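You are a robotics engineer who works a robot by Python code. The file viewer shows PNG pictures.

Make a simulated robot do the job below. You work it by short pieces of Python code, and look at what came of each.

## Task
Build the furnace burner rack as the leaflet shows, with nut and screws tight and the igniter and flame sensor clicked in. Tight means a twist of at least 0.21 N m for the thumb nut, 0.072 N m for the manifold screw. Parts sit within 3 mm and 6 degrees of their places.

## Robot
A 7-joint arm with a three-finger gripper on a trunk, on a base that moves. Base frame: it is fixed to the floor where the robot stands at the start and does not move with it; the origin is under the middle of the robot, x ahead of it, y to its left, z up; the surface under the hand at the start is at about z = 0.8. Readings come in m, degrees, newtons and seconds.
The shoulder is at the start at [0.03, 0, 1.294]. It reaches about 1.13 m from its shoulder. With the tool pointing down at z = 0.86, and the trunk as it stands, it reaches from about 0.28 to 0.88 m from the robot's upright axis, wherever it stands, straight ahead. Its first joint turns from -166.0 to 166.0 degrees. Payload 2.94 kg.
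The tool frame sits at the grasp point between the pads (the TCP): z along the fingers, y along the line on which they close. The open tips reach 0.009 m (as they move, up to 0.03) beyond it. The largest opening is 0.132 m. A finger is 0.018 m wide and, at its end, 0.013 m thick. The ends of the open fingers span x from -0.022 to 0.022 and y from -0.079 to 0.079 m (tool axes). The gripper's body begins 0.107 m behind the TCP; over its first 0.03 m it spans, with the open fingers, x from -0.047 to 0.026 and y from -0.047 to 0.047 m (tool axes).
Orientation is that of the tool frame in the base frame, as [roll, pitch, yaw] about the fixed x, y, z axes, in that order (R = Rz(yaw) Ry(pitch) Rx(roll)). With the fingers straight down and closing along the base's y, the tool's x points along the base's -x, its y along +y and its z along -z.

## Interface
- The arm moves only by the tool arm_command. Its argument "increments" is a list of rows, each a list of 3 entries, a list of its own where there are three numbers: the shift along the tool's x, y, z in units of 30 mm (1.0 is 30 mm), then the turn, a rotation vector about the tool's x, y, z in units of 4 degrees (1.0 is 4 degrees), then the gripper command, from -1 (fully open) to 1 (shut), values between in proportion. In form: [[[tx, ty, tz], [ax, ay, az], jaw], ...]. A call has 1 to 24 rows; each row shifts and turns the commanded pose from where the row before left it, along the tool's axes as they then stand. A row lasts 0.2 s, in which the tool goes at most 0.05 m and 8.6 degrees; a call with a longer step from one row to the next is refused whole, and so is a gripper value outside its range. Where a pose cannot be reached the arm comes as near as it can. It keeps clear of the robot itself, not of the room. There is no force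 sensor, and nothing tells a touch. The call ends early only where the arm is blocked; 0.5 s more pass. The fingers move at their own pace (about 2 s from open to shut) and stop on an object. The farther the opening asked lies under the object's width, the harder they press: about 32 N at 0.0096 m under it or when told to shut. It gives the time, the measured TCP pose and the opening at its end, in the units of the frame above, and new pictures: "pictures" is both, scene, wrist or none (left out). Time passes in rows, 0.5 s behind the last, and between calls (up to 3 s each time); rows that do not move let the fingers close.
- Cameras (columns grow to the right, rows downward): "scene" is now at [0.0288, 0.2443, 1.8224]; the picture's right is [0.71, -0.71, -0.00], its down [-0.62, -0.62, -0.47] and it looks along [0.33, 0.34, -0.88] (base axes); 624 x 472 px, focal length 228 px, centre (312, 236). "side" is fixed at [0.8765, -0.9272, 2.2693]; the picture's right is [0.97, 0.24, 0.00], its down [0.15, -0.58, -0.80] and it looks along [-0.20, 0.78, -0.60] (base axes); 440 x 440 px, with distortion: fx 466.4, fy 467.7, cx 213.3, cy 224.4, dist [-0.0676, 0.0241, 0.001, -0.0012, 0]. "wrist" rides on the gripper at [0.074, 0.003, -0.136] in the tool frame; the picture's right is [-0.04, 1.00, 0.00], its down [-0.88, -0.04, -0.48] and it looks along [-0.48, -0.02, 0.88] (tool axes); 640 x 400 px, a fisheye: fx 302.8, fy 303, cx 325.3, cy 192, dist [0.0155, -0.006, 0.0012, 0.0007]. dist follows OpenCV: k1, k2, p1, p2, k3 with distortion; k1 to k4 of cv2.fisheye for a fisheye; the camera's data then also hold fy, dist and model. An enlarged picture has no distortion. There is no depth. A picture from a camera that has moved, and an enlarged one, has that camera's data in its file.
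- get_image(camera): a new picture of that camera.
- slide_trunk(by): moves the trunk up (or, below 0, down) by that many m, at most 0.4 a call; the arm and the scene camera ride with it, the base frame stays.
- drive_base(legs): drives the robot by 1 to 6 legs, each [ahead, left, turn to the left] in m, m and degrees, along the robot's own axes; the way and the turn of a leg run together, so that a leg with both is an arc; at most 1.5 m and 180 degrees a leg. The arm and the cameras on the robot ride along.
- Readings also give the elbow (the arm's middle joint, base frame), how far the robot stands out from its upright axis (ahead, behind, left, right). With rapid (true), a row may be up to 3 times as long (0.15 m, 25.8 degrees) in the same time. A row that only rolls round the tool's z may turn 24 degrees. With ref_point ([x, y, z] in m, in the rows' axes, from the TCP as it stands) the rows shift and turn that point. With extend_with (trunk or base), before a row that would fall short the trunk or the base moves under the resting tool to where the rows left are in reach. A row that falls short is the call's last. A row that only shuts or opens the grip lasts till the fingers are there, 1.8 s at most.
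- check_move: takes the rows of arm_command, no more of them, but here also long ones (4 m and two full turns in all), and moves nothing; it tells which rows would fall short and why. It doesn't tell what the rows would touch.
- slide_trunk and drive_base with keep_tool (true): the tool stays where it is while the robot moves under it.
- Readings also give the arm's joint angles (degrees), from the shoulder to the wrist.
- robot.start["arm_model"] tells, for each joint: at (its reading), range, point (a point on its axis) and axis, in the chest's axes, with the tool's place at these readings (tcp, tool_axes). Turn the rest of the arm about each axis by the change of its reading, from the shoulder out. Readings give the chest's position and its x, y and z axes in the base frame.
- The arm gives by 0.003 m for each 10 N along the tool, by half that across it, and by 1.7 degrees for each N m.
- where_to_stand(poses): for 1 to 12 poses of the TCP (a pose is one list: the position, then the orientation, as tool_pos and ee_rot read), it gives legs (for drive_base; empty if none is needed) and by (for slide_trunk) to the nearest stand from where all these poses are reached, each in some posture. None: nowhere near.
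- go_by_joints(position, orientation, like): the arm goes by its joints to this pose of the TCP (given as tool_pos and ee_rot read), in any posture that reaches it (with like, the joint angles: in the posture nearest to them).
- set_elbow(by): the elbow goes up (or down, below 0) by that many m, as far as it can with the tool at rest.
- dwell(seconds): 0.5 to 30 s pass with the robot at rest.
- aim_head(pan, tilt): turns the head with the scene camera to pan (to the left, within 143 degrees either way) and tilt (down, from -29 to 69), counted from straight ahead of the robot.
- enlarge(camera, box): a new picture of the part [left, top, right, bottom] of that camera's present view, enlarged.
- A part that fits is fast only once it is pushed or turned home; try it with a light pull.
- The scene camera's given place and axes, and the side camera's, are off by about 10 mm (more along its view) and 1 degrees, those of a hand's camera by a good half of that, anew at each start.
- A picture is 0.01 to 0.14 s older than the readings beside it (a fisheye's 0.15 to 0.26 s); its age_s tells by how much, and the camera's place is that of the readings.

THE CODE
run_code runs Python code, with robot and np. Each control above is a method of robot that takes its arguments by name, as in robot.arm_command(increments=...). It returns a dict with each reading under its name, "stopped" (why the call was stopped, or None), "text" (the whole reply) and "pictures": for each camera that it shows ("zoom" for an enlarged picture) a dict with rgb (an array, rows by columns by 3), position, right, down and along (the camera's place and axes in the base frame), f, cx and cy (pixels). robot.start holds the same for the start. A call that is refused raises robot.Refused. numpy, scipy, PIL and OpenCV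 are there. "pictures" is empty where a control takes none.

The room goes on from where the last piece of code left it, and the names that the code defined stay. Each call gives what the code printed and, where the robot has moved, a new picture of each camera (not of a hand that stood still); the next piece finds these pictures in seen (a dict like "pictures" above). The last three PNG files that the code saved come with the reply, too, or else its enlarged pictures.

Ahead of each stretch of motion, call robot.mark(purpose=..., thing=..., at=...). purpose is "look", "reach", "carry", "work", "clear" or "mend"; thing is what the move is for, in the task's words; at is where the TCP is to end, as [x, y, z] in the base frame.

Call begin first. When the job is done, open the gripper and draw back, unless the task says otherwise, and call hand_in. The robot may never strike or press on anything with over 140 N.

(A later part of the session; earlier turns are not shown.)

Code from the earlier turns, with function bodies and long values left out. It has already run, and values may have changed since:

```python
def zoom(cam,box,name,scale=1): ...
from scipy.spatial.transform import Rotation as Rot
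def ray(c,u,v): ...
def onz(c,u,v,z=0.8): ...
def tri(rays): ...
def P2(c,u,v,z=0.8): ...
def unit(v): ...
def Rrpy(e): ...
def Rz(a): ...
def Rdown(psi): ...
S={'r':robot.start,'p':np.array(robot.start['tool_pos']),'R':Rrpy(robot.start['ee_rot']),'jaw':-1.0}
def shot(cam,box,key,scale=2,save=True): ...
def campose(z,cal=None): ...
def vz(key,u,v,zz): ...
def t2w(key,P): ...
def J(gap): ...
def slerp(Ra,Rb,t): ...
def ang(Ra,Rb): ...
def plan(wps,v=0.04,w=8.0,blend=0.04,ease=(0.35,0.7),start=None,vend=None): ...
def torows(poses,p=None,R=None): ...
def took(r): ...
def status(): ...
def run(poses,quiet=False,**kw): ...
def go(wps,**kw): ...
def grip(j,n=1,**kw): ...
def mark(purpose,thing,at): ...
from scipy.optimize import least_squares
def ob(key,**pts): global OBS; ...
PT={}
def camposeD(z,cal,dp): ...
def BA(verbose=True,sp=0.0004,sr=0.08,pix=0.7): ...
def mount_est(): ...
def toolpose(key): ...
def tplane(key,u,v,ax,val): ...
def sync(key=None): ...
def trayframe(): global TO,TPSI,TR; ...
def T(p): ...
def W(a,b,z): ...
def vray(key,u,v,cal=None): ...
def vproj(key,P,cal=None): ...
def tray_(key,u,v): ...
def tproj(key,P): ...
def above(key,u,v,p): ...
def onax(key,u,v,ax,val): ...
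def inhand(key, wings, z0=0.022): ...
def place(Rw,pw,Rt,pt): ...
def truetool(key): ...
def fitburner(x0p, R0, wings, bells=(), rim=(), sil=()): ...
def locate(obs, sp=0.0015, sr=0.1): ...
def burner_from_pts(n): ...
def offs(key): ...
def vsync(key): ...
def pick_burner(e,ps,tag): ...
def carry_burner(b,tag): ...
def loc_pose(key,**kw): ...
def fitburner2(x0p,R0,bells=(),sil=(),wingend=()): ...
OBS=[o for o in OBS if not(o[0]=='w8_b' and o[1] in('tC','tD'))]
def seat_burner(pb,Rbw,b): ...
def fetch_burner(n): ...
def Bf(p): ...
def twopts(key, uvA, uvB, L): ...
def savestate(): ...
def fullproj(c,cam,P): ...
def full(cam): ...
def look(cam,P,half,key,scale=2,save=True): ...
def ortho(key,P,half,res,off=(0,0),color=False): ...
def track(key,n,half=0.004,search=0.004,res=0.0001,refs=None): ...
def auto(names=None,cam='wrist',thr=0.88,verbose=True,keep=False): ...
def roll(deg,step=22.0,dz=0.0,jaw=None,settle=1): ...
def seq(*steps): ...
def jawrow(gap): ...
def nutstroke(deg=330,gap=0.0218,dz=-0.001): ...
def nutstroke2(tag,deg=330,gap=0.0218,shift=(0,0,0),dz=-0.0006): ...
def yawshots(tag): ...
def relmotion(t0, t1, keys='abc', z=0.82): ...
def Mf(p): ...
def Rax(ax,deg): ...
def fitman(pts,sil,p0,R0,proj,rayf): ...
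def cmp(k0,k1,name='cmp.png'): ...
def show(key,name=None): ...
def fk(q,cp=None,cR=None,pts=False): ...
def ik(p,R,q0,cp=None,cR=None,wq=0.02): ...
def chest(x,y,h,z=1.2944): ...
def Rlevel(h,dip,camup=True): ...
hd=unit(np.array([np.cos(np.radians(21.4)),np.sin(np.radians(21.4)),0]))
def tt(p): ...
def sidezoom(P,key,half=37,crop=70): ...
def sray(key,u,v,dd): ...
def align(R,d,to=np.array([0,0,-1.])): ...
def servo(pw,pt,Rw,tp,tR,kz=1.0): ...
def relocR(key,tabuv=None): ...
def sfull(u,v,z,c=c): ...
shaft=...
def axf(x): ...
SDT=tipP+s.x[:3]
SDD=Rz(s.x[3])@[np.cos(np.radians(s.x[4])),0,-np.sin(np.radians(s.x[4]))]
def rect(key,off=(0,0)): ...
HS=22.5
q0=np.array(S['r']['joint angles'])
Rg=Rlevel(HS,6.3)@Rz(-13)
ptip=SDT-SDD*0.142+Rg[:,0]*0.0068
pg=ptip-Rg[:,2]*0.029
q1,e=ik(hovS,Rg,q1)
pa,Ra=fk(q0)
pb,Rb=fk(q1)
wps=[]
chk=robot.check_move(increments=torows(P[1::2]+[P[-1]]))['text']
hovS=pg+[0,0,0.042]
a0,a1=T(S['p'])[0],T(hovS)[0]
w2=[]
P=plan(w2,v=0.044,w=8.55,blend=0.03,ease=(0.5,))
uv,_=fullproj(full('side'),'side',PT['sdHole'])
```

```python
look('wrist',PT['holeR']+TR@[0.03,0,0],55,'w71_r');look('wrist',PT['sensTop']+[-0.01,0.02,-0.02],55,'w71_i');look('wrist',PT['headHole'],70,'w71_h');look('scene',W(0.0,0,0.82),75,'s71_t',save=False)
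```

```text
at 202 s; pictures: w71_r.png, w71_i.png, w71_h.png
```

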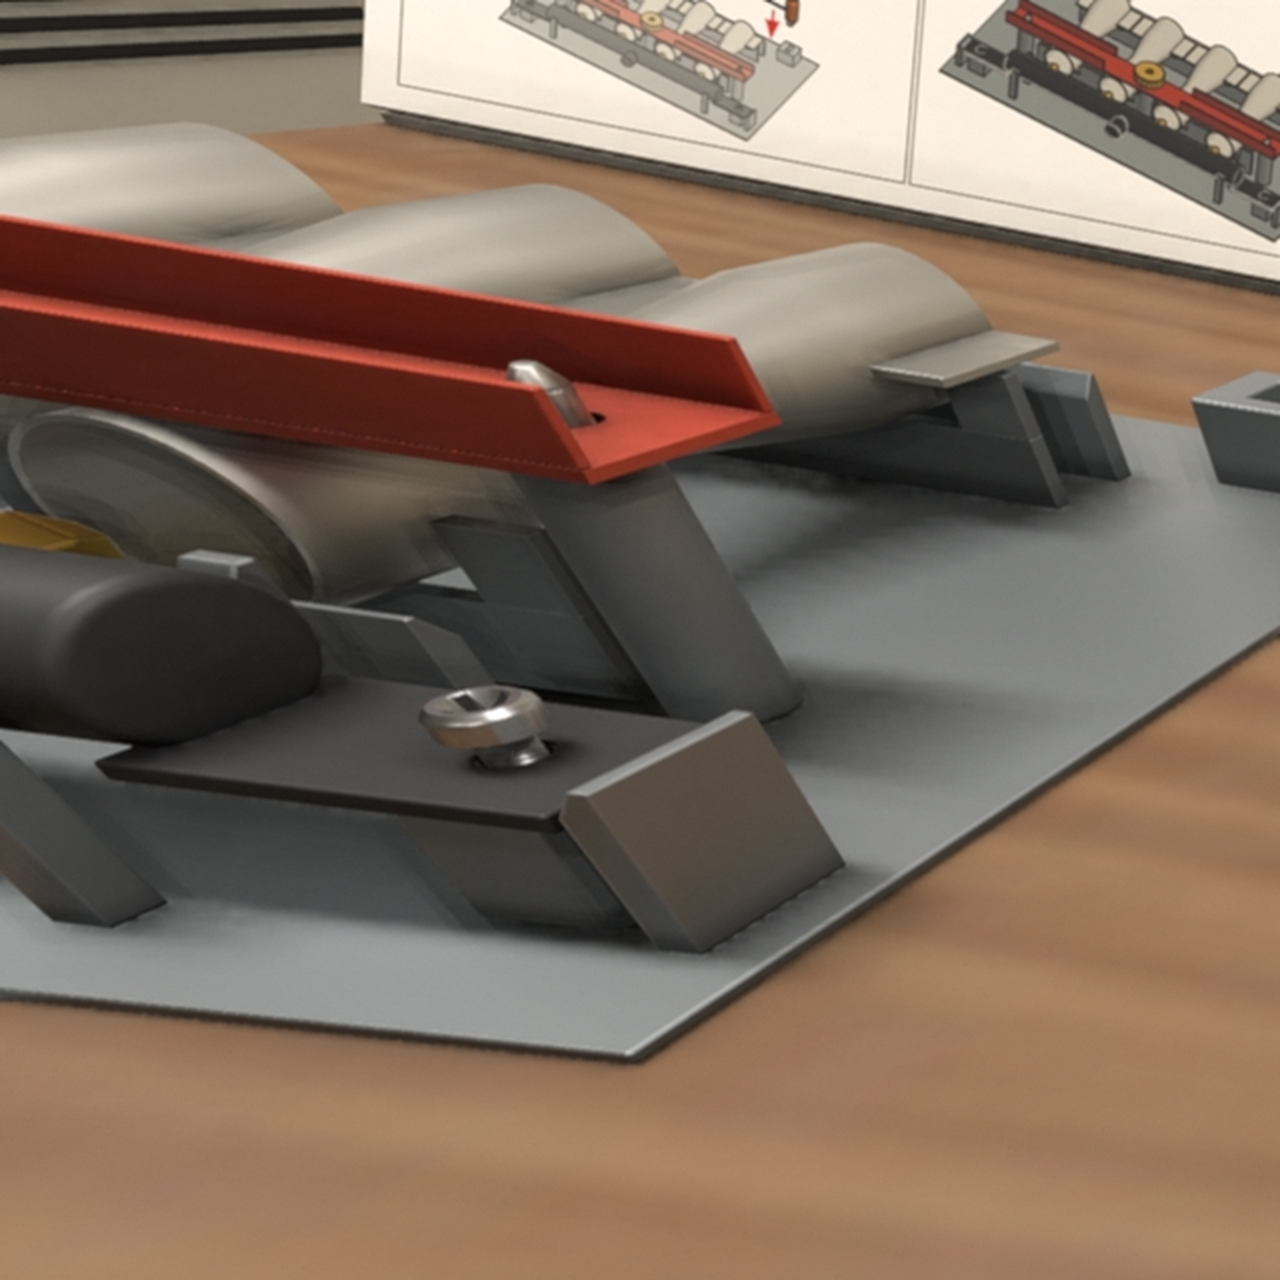

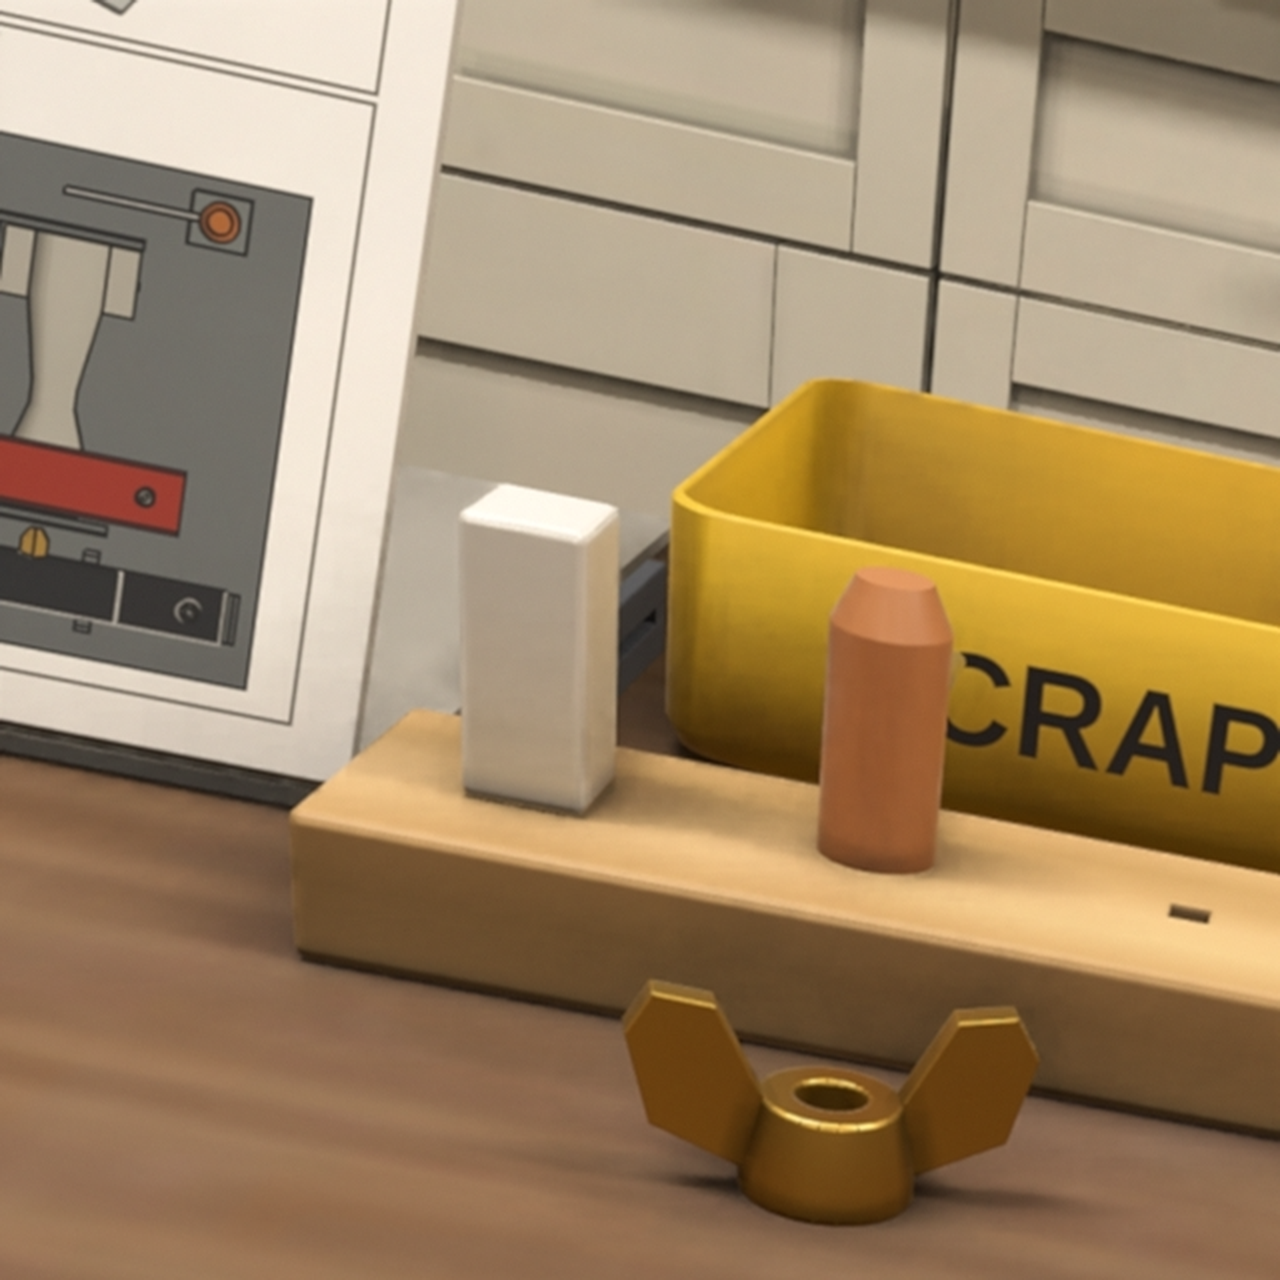

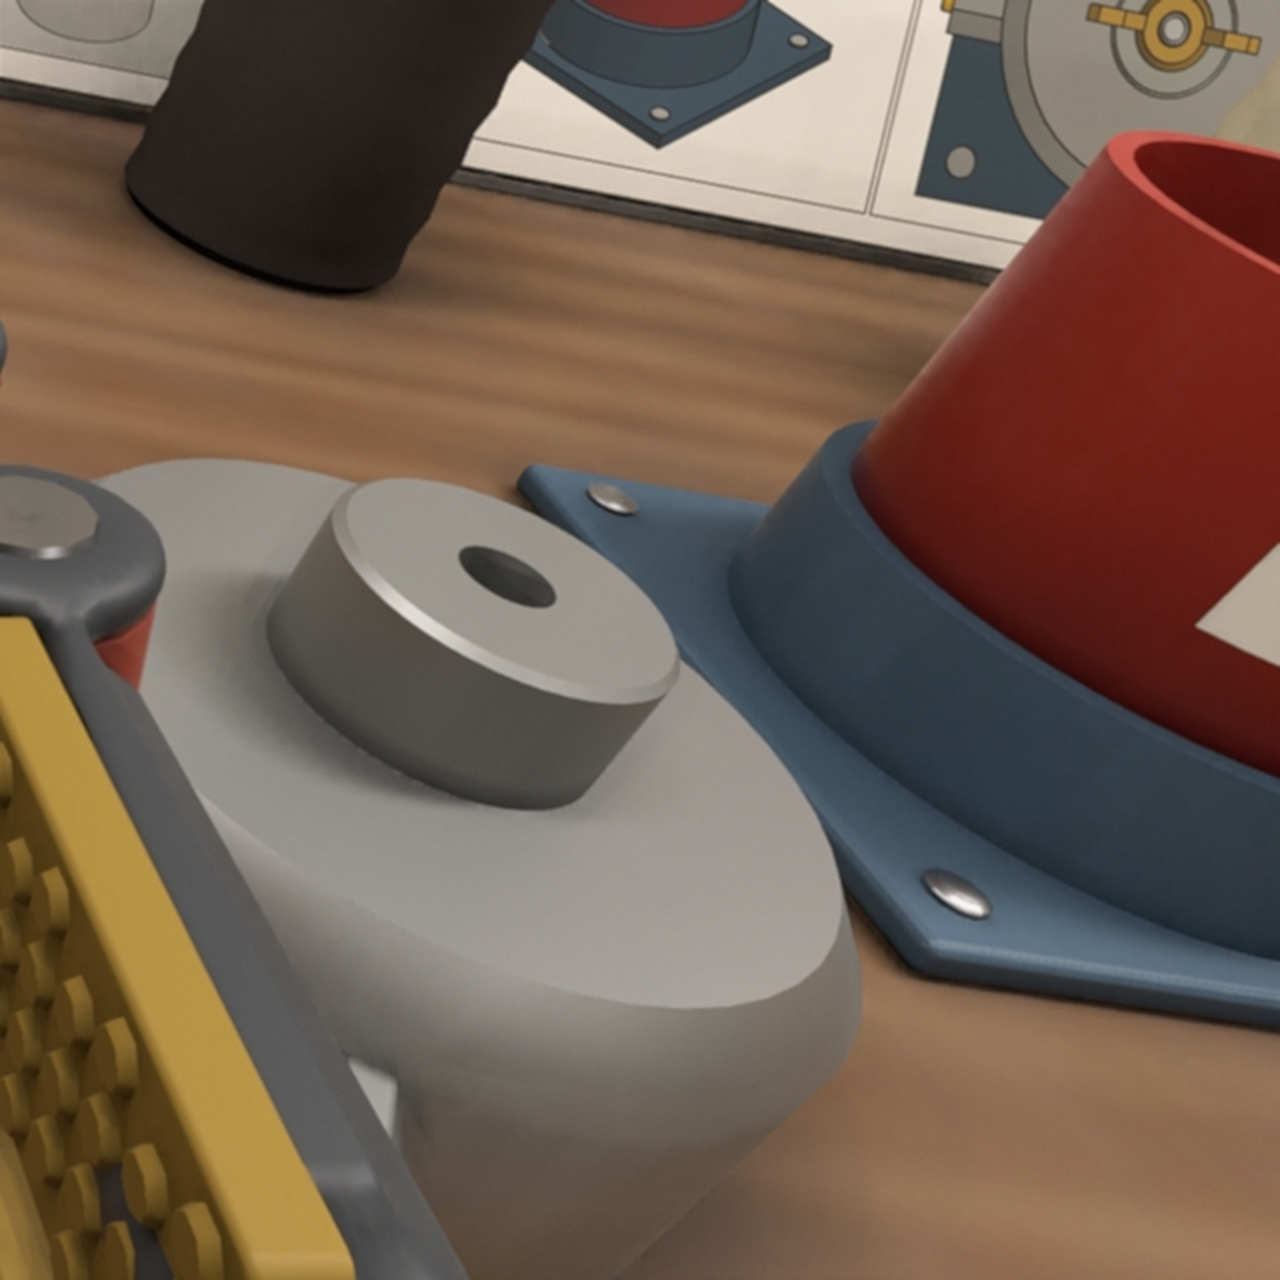

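```python
ob('w71_r',FR=(634,1055),pinR=(518,366));ob('w71_i',wing=(832,1096));ob('w71_h',headHole=(508,576),rivet4=(612,499),rivet2=(957,893));ob('w71_s',sdHole=(635,814),sdTip=(674,257))
ob('s71',sdTip=(771,84),headHole=(1156,837))
auto(['FL','FR','BL','BR','sockL','sockR','pinL','pinR','stud','wing'],cam='scene',keep=True)
MOUNT=mount_est();res=BA(sp=0.0009,verbose=False);trayframe()
for n in ['sdTip','sdHole','wing','headHole','FR','holeR','holeL','pinR']:print(n,res[n])
tp,tR=offs('w71_s')
for k in ['w71_r','w71_i','w71_h','w71_s']:print(k,[(n,(vproj(k,PT[n])-(u,v)).round(1).tolist()) for kk,n,u,v in OBS if kk==k])
print('screw R top',T(above('w71_r',481,703,PT['holeR'])),'tab hole',T(above('w71_r',514,754,PT['holeR'])))
print('table z: block foot',tri([vray('w71_s',746,184),vray('s63',622,578)]),'plate',T(tri([vray('w71_r',637,1063),vray('w62_s',107,288)])[0]))
print('sens',tri([vray('w71_i',893,579),vray('s63',479,300),vray('w63_b',581,1155)]))
```

```text
tracked [('FL', 0.3), ('FR', 0.1), ('BL', 0.2), ('BR', 0.7), ('sockL', 0.5), ('sockR', 0.2), ('stud', 0.7), ('wing', 0.9)]
sdTip (array([0.53  , 0.5252, 0.8031]), array([0.3209, 0.2952, 0.6302]))
sdHole (array([0.3538, 0.4553, 0.8289]), array([0.3252, 0.2874, 0.6118]))
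wing (array([0.5204, 0.6012, 0.8098]), array([0.3082, 0.2736, 0.6411]))
headHole (array([0.4344, 0.3613, 0.8539]), array([0.506 , 0.349 , 0.6708]))
FR (array([0.2763, 0.6437, 0.7994]), array([0.2417, 0.2504, 0.5979]))
holeR (array([0.289 , 0.6791, 0.8186]), array([0.2381, 0.2472, 0.6059]))
holeL (array([0.1642, 0.9469, 0.8187]), array([0.3359, 0.3607, 0.6243]))
pinR (array([0.3172, 0.7176, 0.8551]), array([0.2312, 0.2365, 0.5908]))
true-cmd [-1.6791  0.3135 -1.6413] [-0.0362  0.0538  0.0515]
w71_r [('FR', [-1.7, 0.6]), ('pinR', [2.6, -0.4])]
w71_i [('wing', [-0.6, -0.8])]
w71_h [('headHole', [0.3, -0.1]), ('rivet4', [-0.4, -0.5]), ('rivet2', [0.1, 0.3])]
w71_s [('sdHole', [-0.3, 0.2]), ('sdTip', [1.0, 1.6])]
screw R top [-0.0415 -0.1481  0.8295] tab hole [-0.0418 -0.1479  0.8221]
table z: block foot (array([0.5931, 0.5308, 0.7992]), [0.0007253305443191296, 0.0007253305443190919]) plate [-0.0685 -0.1746  0.7983]
sens (array([0.576 , 0.6327, 0.8532]), [0.00015847636412272257, 0.00045612733052844816, 0.0003728661092350447])
at 202 s; pictures: 654_zoom.png, 655_zoom.png, 656_zoom.png
```

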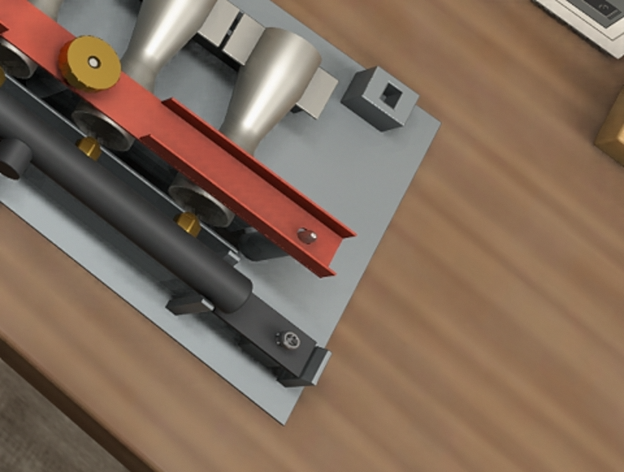

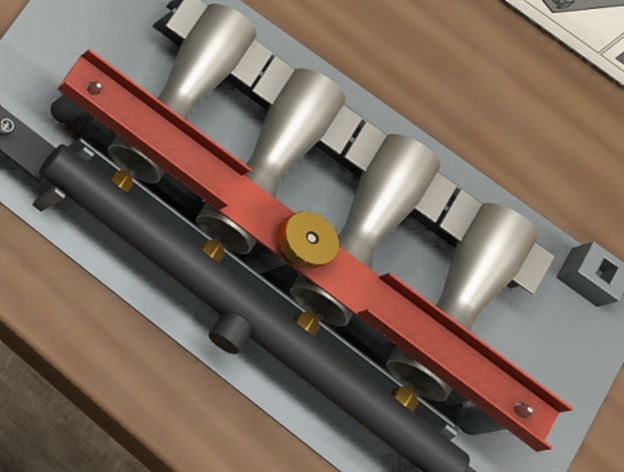

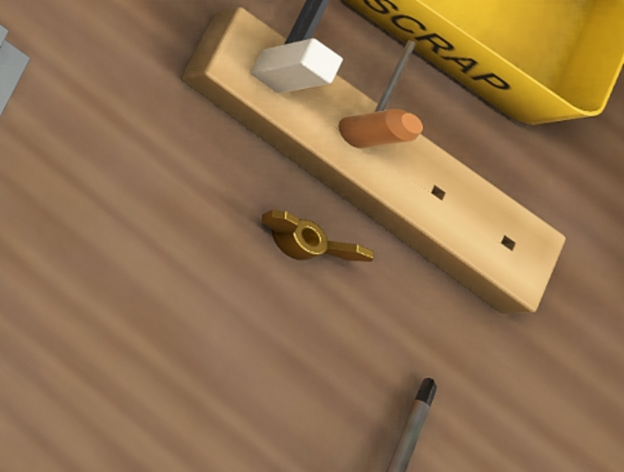

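```python
tipP=PT['sdTip'];shaft+=[('w71_s',667,447),('w71_s',673,280),('s71',680,335),('s71',760,120)]
s=least_squares(axf,[0,0,0,21.6,4],x_scale=[1e-3]*3+[1,1]);print(s.x,np.round(s.fun,1))
SDT=tipP+s.x[:3];SDD=Rz(s.x[3])@[np.cos(np.radians(s.x[4])),0,-np.sin(np.radians(s.x[4]))];SDL=unit(np.cross([0,0,1],SDD));SDU=np.cross(SDD,SDL)
print('hole',(SDT-PT['sdHole'])@SDD,(PT['sdHole']-SDT)@SDL,(PT['sdHole']-SDT)@SDU)
for uv in [(497,915),(774,925),(530,690),(763,700)]:
    o,d=vray('w71_s',*uv);print('edge dist',(o-SDT)@unit(np.cross(d,SDD)))
HS=s.x[3];ZT=0.798
Rg=Rlevel(HS+0.45,s.x[4]+2.35)@Rz(-13)
ptip=SDT-SDD*0.141+Rg[:,0]*0.0068;pg=ptip-Rg[:,2]*0.029
print('grasp TCP',pg,'driver tip in tool',Rg.T@(SDT-pg),'butt',Rg.T@(SDT-SDD*0.204-pg))
for g in (0.042,0.031):
  for nm,pt in dict(pairpad=(-0.023,g/2,0.03),pairkn=(-0.0255,g/2+0.006,0.0),thumbtip=(-0.010,-g/2-0.013,0.03),thumbkn=(-0.0125,-g/2-0.02,0.0),body=(-0.047,-0.047,-0.107)).items():
    p=pg+Rg@pt;print(g,nm,'z-table %.4f'%(p[2]-ZT),'ahead of edge %.3f'%(p@hd-0.435))
print('offset now',tp-S['p'],np.array(S['r']['tool_pos'])-S['p'])
```

```text
[-0.0001  0.0001  0.     22.716   3.3852] [-1.6 -0.6 -1.4 -1.1  0.4  1.6 -0.3 -2.7 -0.4  0.4  1.1 -0.2  3.2  1.7 -0.1  0.3  0.1]
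hole 0.19075336082431568 0.0034222693213028423 0.014551948490219643
edge dist -0.016666542504414596
edge dist 0.015293900532991726
edge dist -0.017061463310963126
edge dist 0.01535877554737378
grasp TCP [0.3736 0.4613 0.8209] driver tip in tool [-0.0014  0.0024  0.1699] butt [-0.0092 -0.0011 -0.0339]
0.042 pairpad z-table 0.0023 ahead of edge 0.110
0.042 pairkn z-table 0.0042 ahead of edge 0.080
0.042 thumbtip z-table 0.0026 ahead of edge 0.108
0.042 thumbkn z-table 0.0016 ahead of edge 0.078
0.042 body z-table -0.0225 ahead of edge -0.032
0.031 pairpad z-table 0.0011 ahead of edge 0.110
0.031 pairkn z-table 0.0030 ahead of edge 0.080
0.031 thumbtip z-table 0.0038 ahead of edge 0.109
0.031 thumbkn z-table 0.0028 ahead of edge 0.078
0.031 body z-table -0.0225 ahead of edge -0.032
offset now [-0.0017  0.0003 -0.0016] [0.0002 0.0017 0.0002]
at 202 s; pictures: none, as the robot has not moved
```

```python
ptip=SDT-SDD*0.141+SDL*0.0005+Rg[:,0]*0.0070
zz=unit(SDT-ptip);yy=unit(Rg[:,1]-zz*(zz@Rg[:,1]));Rg=np.c_[np.cross(yy,zz),yy,zz];pg=ptip-zz*0.029
print(pg,Rg.T@(SDT-pg),Rg.T@(SDT-SDD*0.204-pg),Rg[2])
c=pg-np.array([-0.001,0.0005,-0.0006])+[0,0,0.0003]
P=plan([(c+[0,0,0.02],Rg,None),(c,Rg,None)],v=0.011,blend=0.008,ease=(0.3,0.6))
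run(P+[P[-1]]*3)
look('wrist',SDT-SDD*0.13,120,'w72_s');look('wrist',PT['holeR']+TR@[0.03,0,0],55,'w72_r',save=False)
auto(['wing','sdHole','headHole','FR','rivet2','rivet4','pinR'],thr=0.8)
look('scene',SDT-SDD*0.15,52,'s72');
uv,_=fullproj(full('side'),'side',PT['sdHole']);shot('side',[uv[0]-42,uv[1]-37,uv[0]+32,uv[1]+37],'d72_sd',scale=3);
```

```text
[0.3732 0.4624 0.8213] [-0.      0.      0.1699] [-0.0103  0.0007 -0.0338] [ 0.9682  0.2261 -0.1072]
9 rows
t 203.9 pos [0.3732, 0.4621, 0.8214] rot [116.4, -75.6, 86.5] gap 0.042 j [60.2, 71.1, 34.6, 79.2, 119.1, 86.2, -17.5] stop None
  meas-cmd mm [-0.9816  0.1991 -0.8089] deg [0.1033 0.2489 0.2926] base [-0.2323, 0.6196, 21.0] chest z 1.2968
tracked [('wing', 0.1), ('sdHole', 0.2), ('headHole', 0.2), ('FR', 0.0), ('rivet2', 0.5)]
true-cmd [-1.9838  0.8216 -1.1419] [0.1084 0.2653 0.254 ]
  true TCP in tray [-0.0579 -0.3791  0.8211]
at 204 s; pictures: scene, wrist, side, w72_s.png, s72.png, d72_sd.png
```

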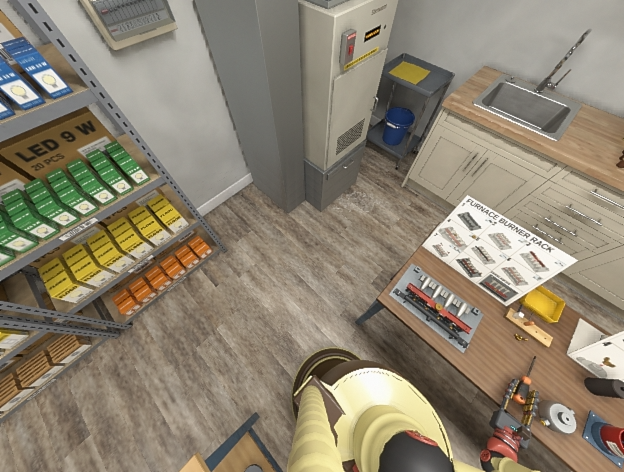

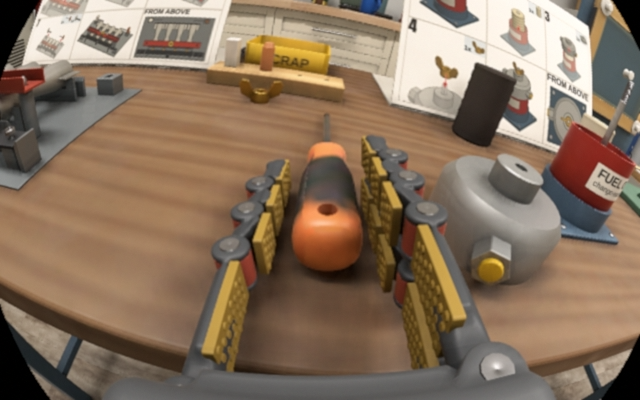

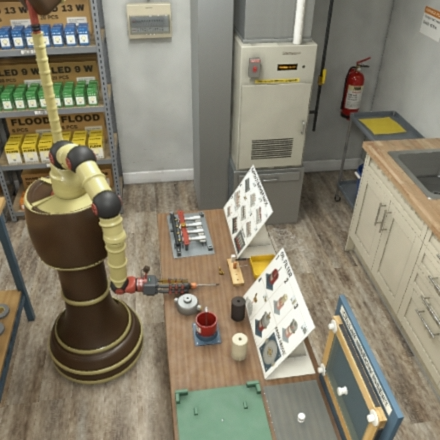

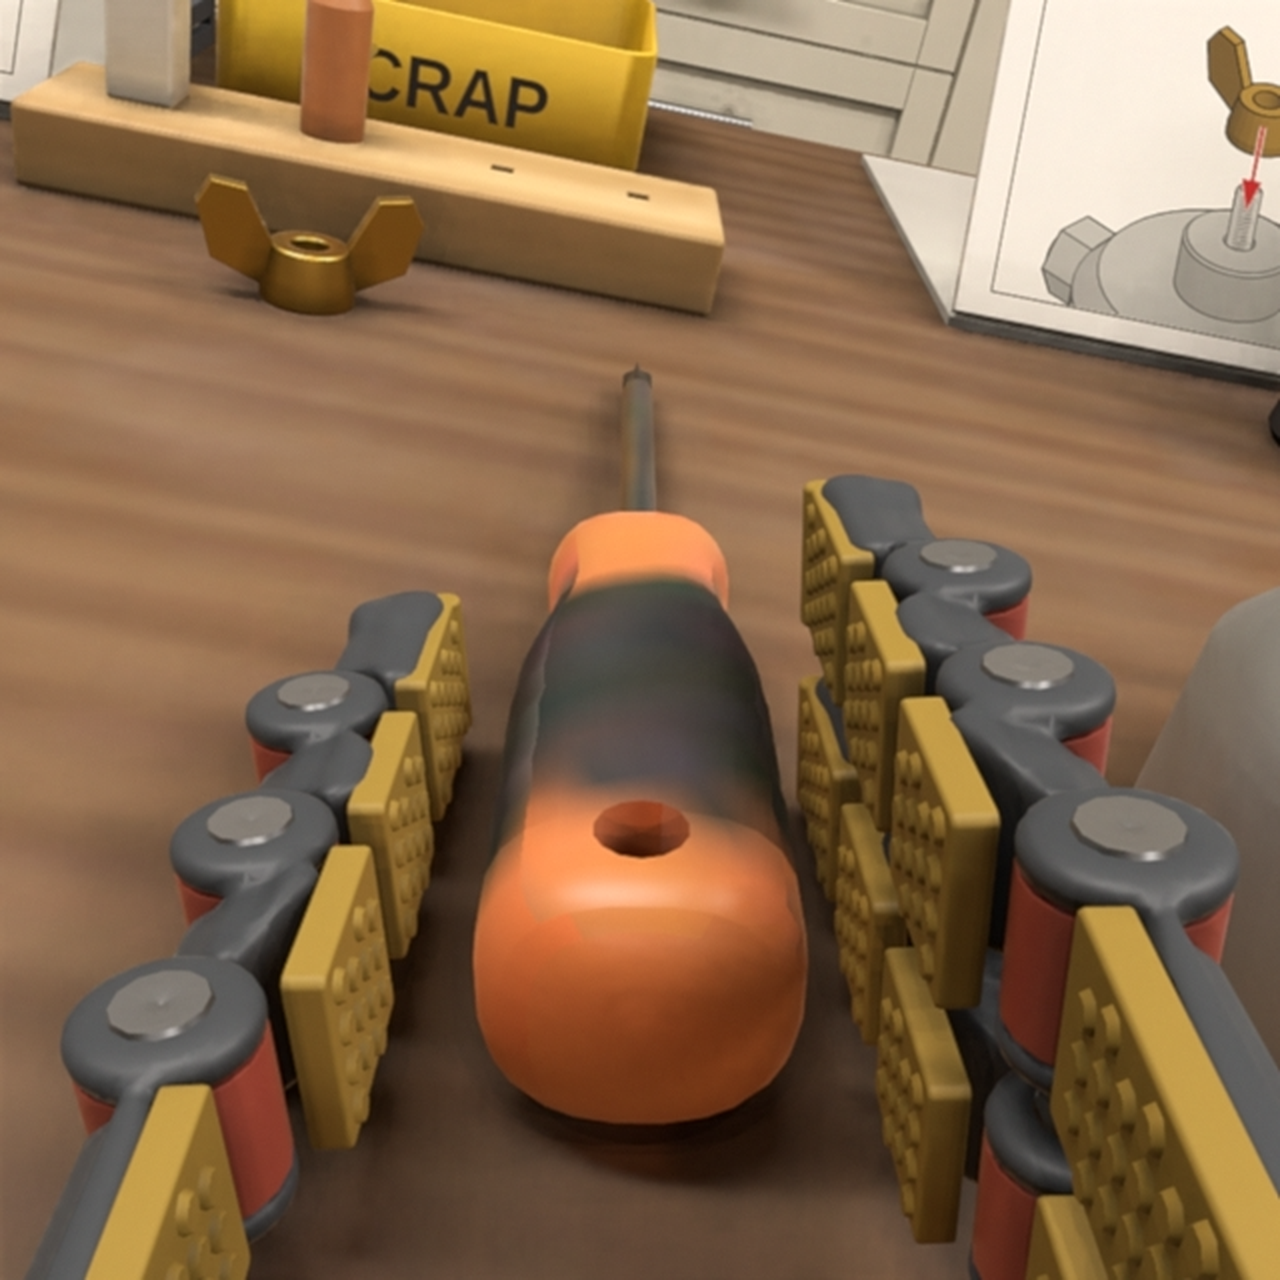

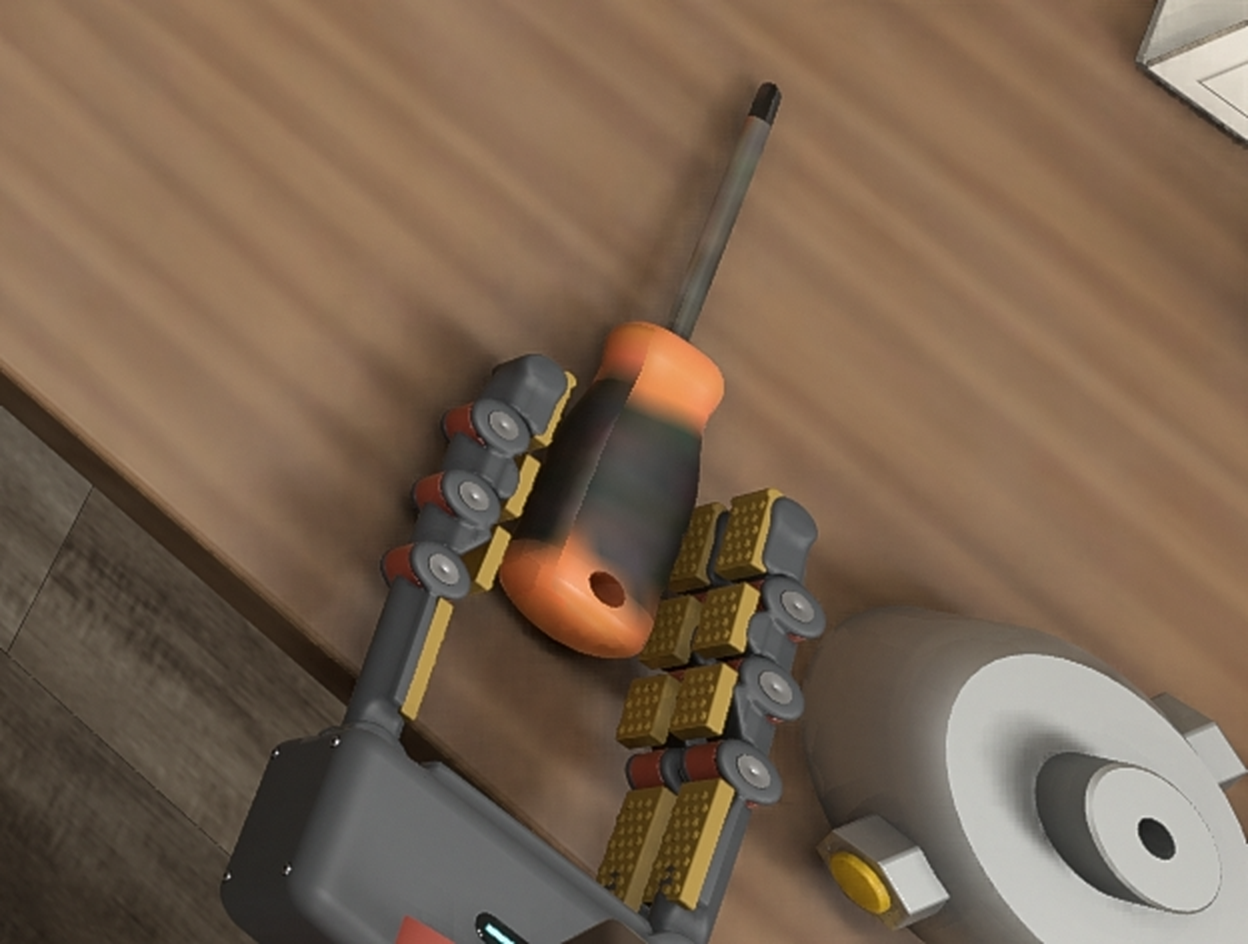

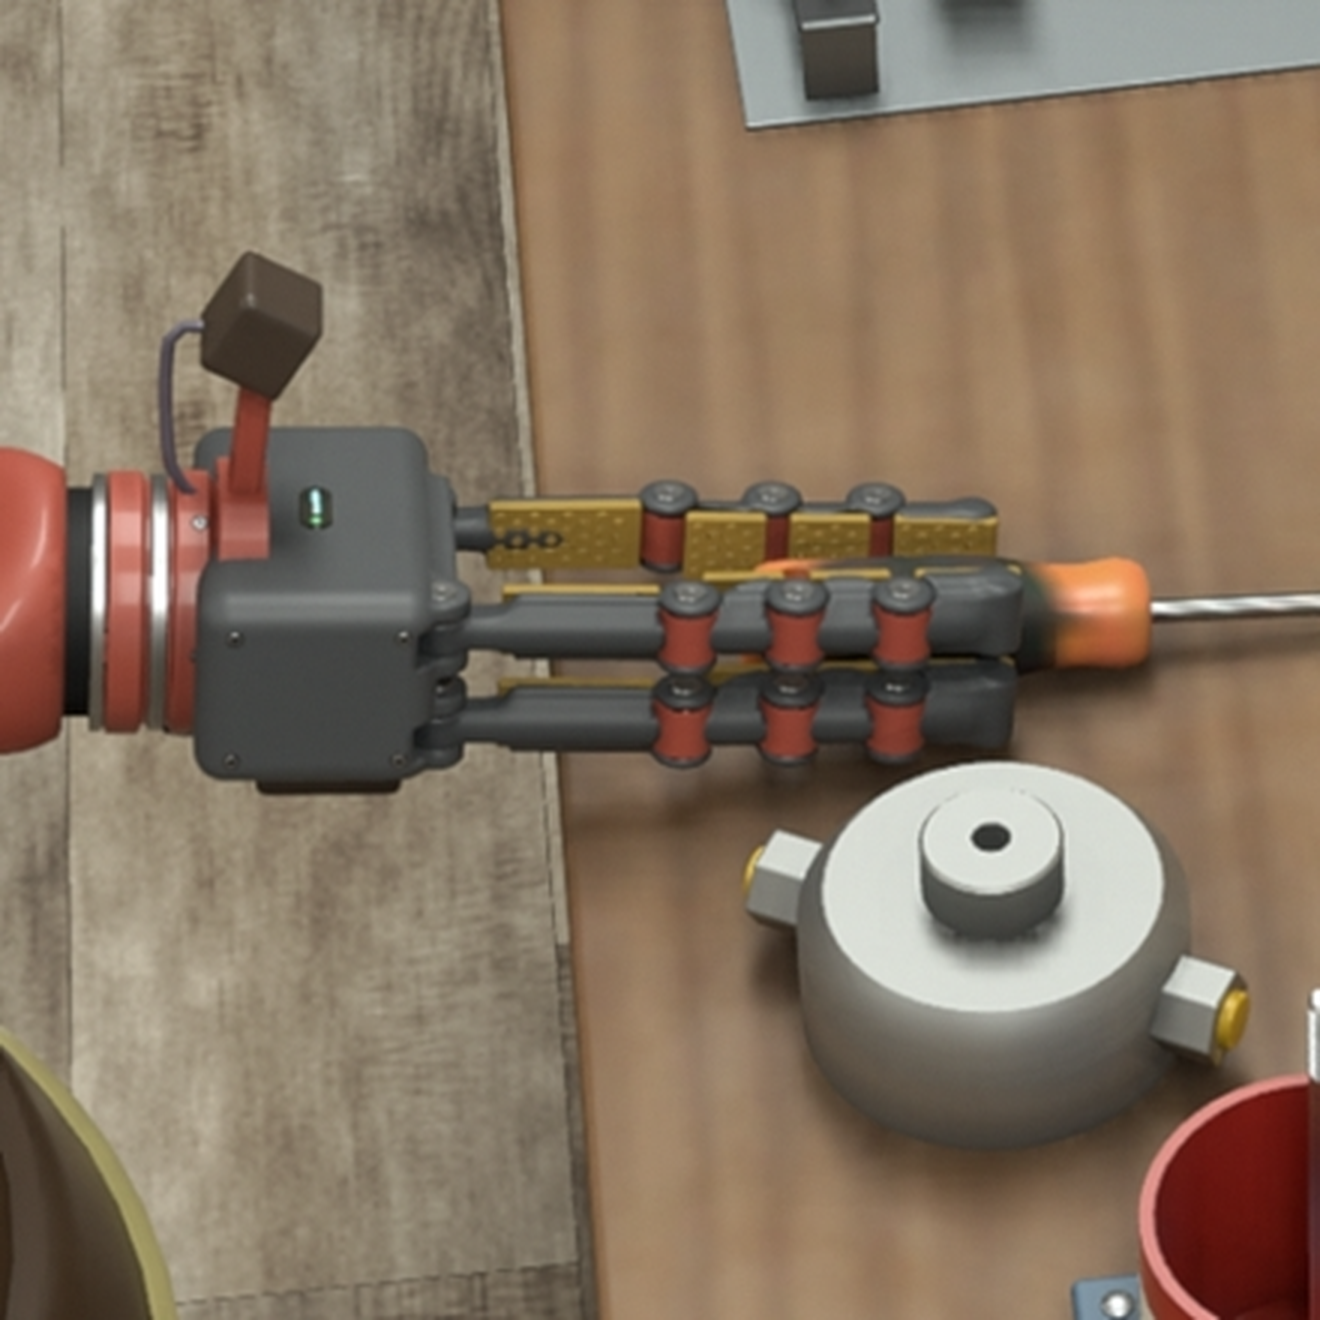

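```python
for uv in [(459,599),(424,684),(417,716),(392,809),(368,849),(335,985)]:print('thumb',tplane('w72_s',*uv,0,0.009))
for uv in [(805,486),(847,558),(852,585),(893,668),(900,702),(955,818)]:print('pair',tplane('w72_s',*uv,0,0.022))
tp,tR=S['true'];print('tip',tt(SDT),'butt',tt(SDT-SDD*0.204),'hole',tt(PT['sdHole']),tproj('w72_s',tt(PT['sdHole'])))
```

```text
thumb [ 0.009  -0.0207  0.0282]
thumb [ 0.009  -0.022   0.0047]
thumb [ 0.009  -0.0218 -0.0028]
thumb [ 0.009  -0.0217 -0.0214]
thumb [ 0.009  -0.0228 -0.0281]
thumb [ 0.009  -0.0223 -0.0471]
pair [0.022  0.0213 0.0278]
pair [0.022  0.0231 0.0044]
pair [ 0.022   0.0226 -0.0028]
pair [ 0.022   0.0235 -0.0218]
pair [ 0.022   0.0231 -0.0283]
pair [ 0.022   0.0239 -0.0467]
tip [0.0006 0.0017 0.1707] butt [-0.0102  0.0013 -0.033 ] hole [ 0.0054  0.0012 -0.0206] [641.9161 830.1031]
at 204 s; pictures: none, as the robot has not moved
```

```python
c=S['p']+S['R']@[0,0.001,0]
run([(c,S['R'],J(0.036))]+[(c,S['R'],J(0.016))]*3)
SDgrasp=(S['p'].copy(),S['R'].copy())
look('wrist',SDT-SDD*0.13,120,'w73_s',save=False);
mark('carry','screwdriver',PT['holeR']+[0,0,0.19])
P=plan([(S['p']+[0,0,0.04],None,None)],v=0.016,ease=(0.3,0.7))
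run(P+[P[-1]]*3)
look('wrist',S['p']+S['R']@[0,0,0.04],120,'w74_s');look('scene',S['p']+S['R']@[0,0,0.08],52,'s74');look('wrist',S['p']+S['R']@[0,0,0.15],55,'w74_t');
auto(['wing','headHole','FR','rivet2','rivet4','pinR'],thr=0.8);auto(['FL','FR','BL','BR','sockL','sockR','stud','wing','headHole'],cam='scene');
```

```text
4 rows
t 205.4 pos [0.3741, 0.4612, 0.8242] rot [114.8, -75.4, 88.1] gap 0.0313 j [60.4, 71.2, 34.6, 79.0, 119.0, 86.4, -17.7] stop None
  meas-cmd mm [-0.4669  0.1938  1.765 ] deg [-0.1164 -0.1412  0.3434] base [-0.2323, 0.6196, 21.0] chest z 1.2968
8 rows
t 207.1 pos [0.3742, 0.4614, 0.863] rot [115.1, -75.4, 87.8] gap 0.0313 j [60.2, 65.1, 35.6, 84.1, 119.1, 86.3, -17.6] stop None
  meas-cmd mm [-0.3669  0.3938  0.565 ] deg [-0.1135 -0.0657  0.3338] base [-0.2323, 0.6196, 21.0] chest z 1.2968
tracked [('wing', 0.5), ('headHole', 0.1), ('FR', 0.6), ('rivet2', 0.6), ('rivet4', 0.2), ('pinR', 0.9)]
true-cmd [-1.6781  1.2266 -1.0001] [-0.1042 -0.0231  0.2404]
  true TCP in tray [-0.0575 -0.3798  0.8614]
tracked [('FL', 0.4), ('FR', 0.3), ('BL', 0.3), ('BR', 0.5), ('sockL', 0.3), ('sockR', 0.2), ('stud', 0.5), ('wing', 0.5)]
at 207 s; pictures: scene, wrist, side, w74_s.png, s74.png, w74_t.png
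```

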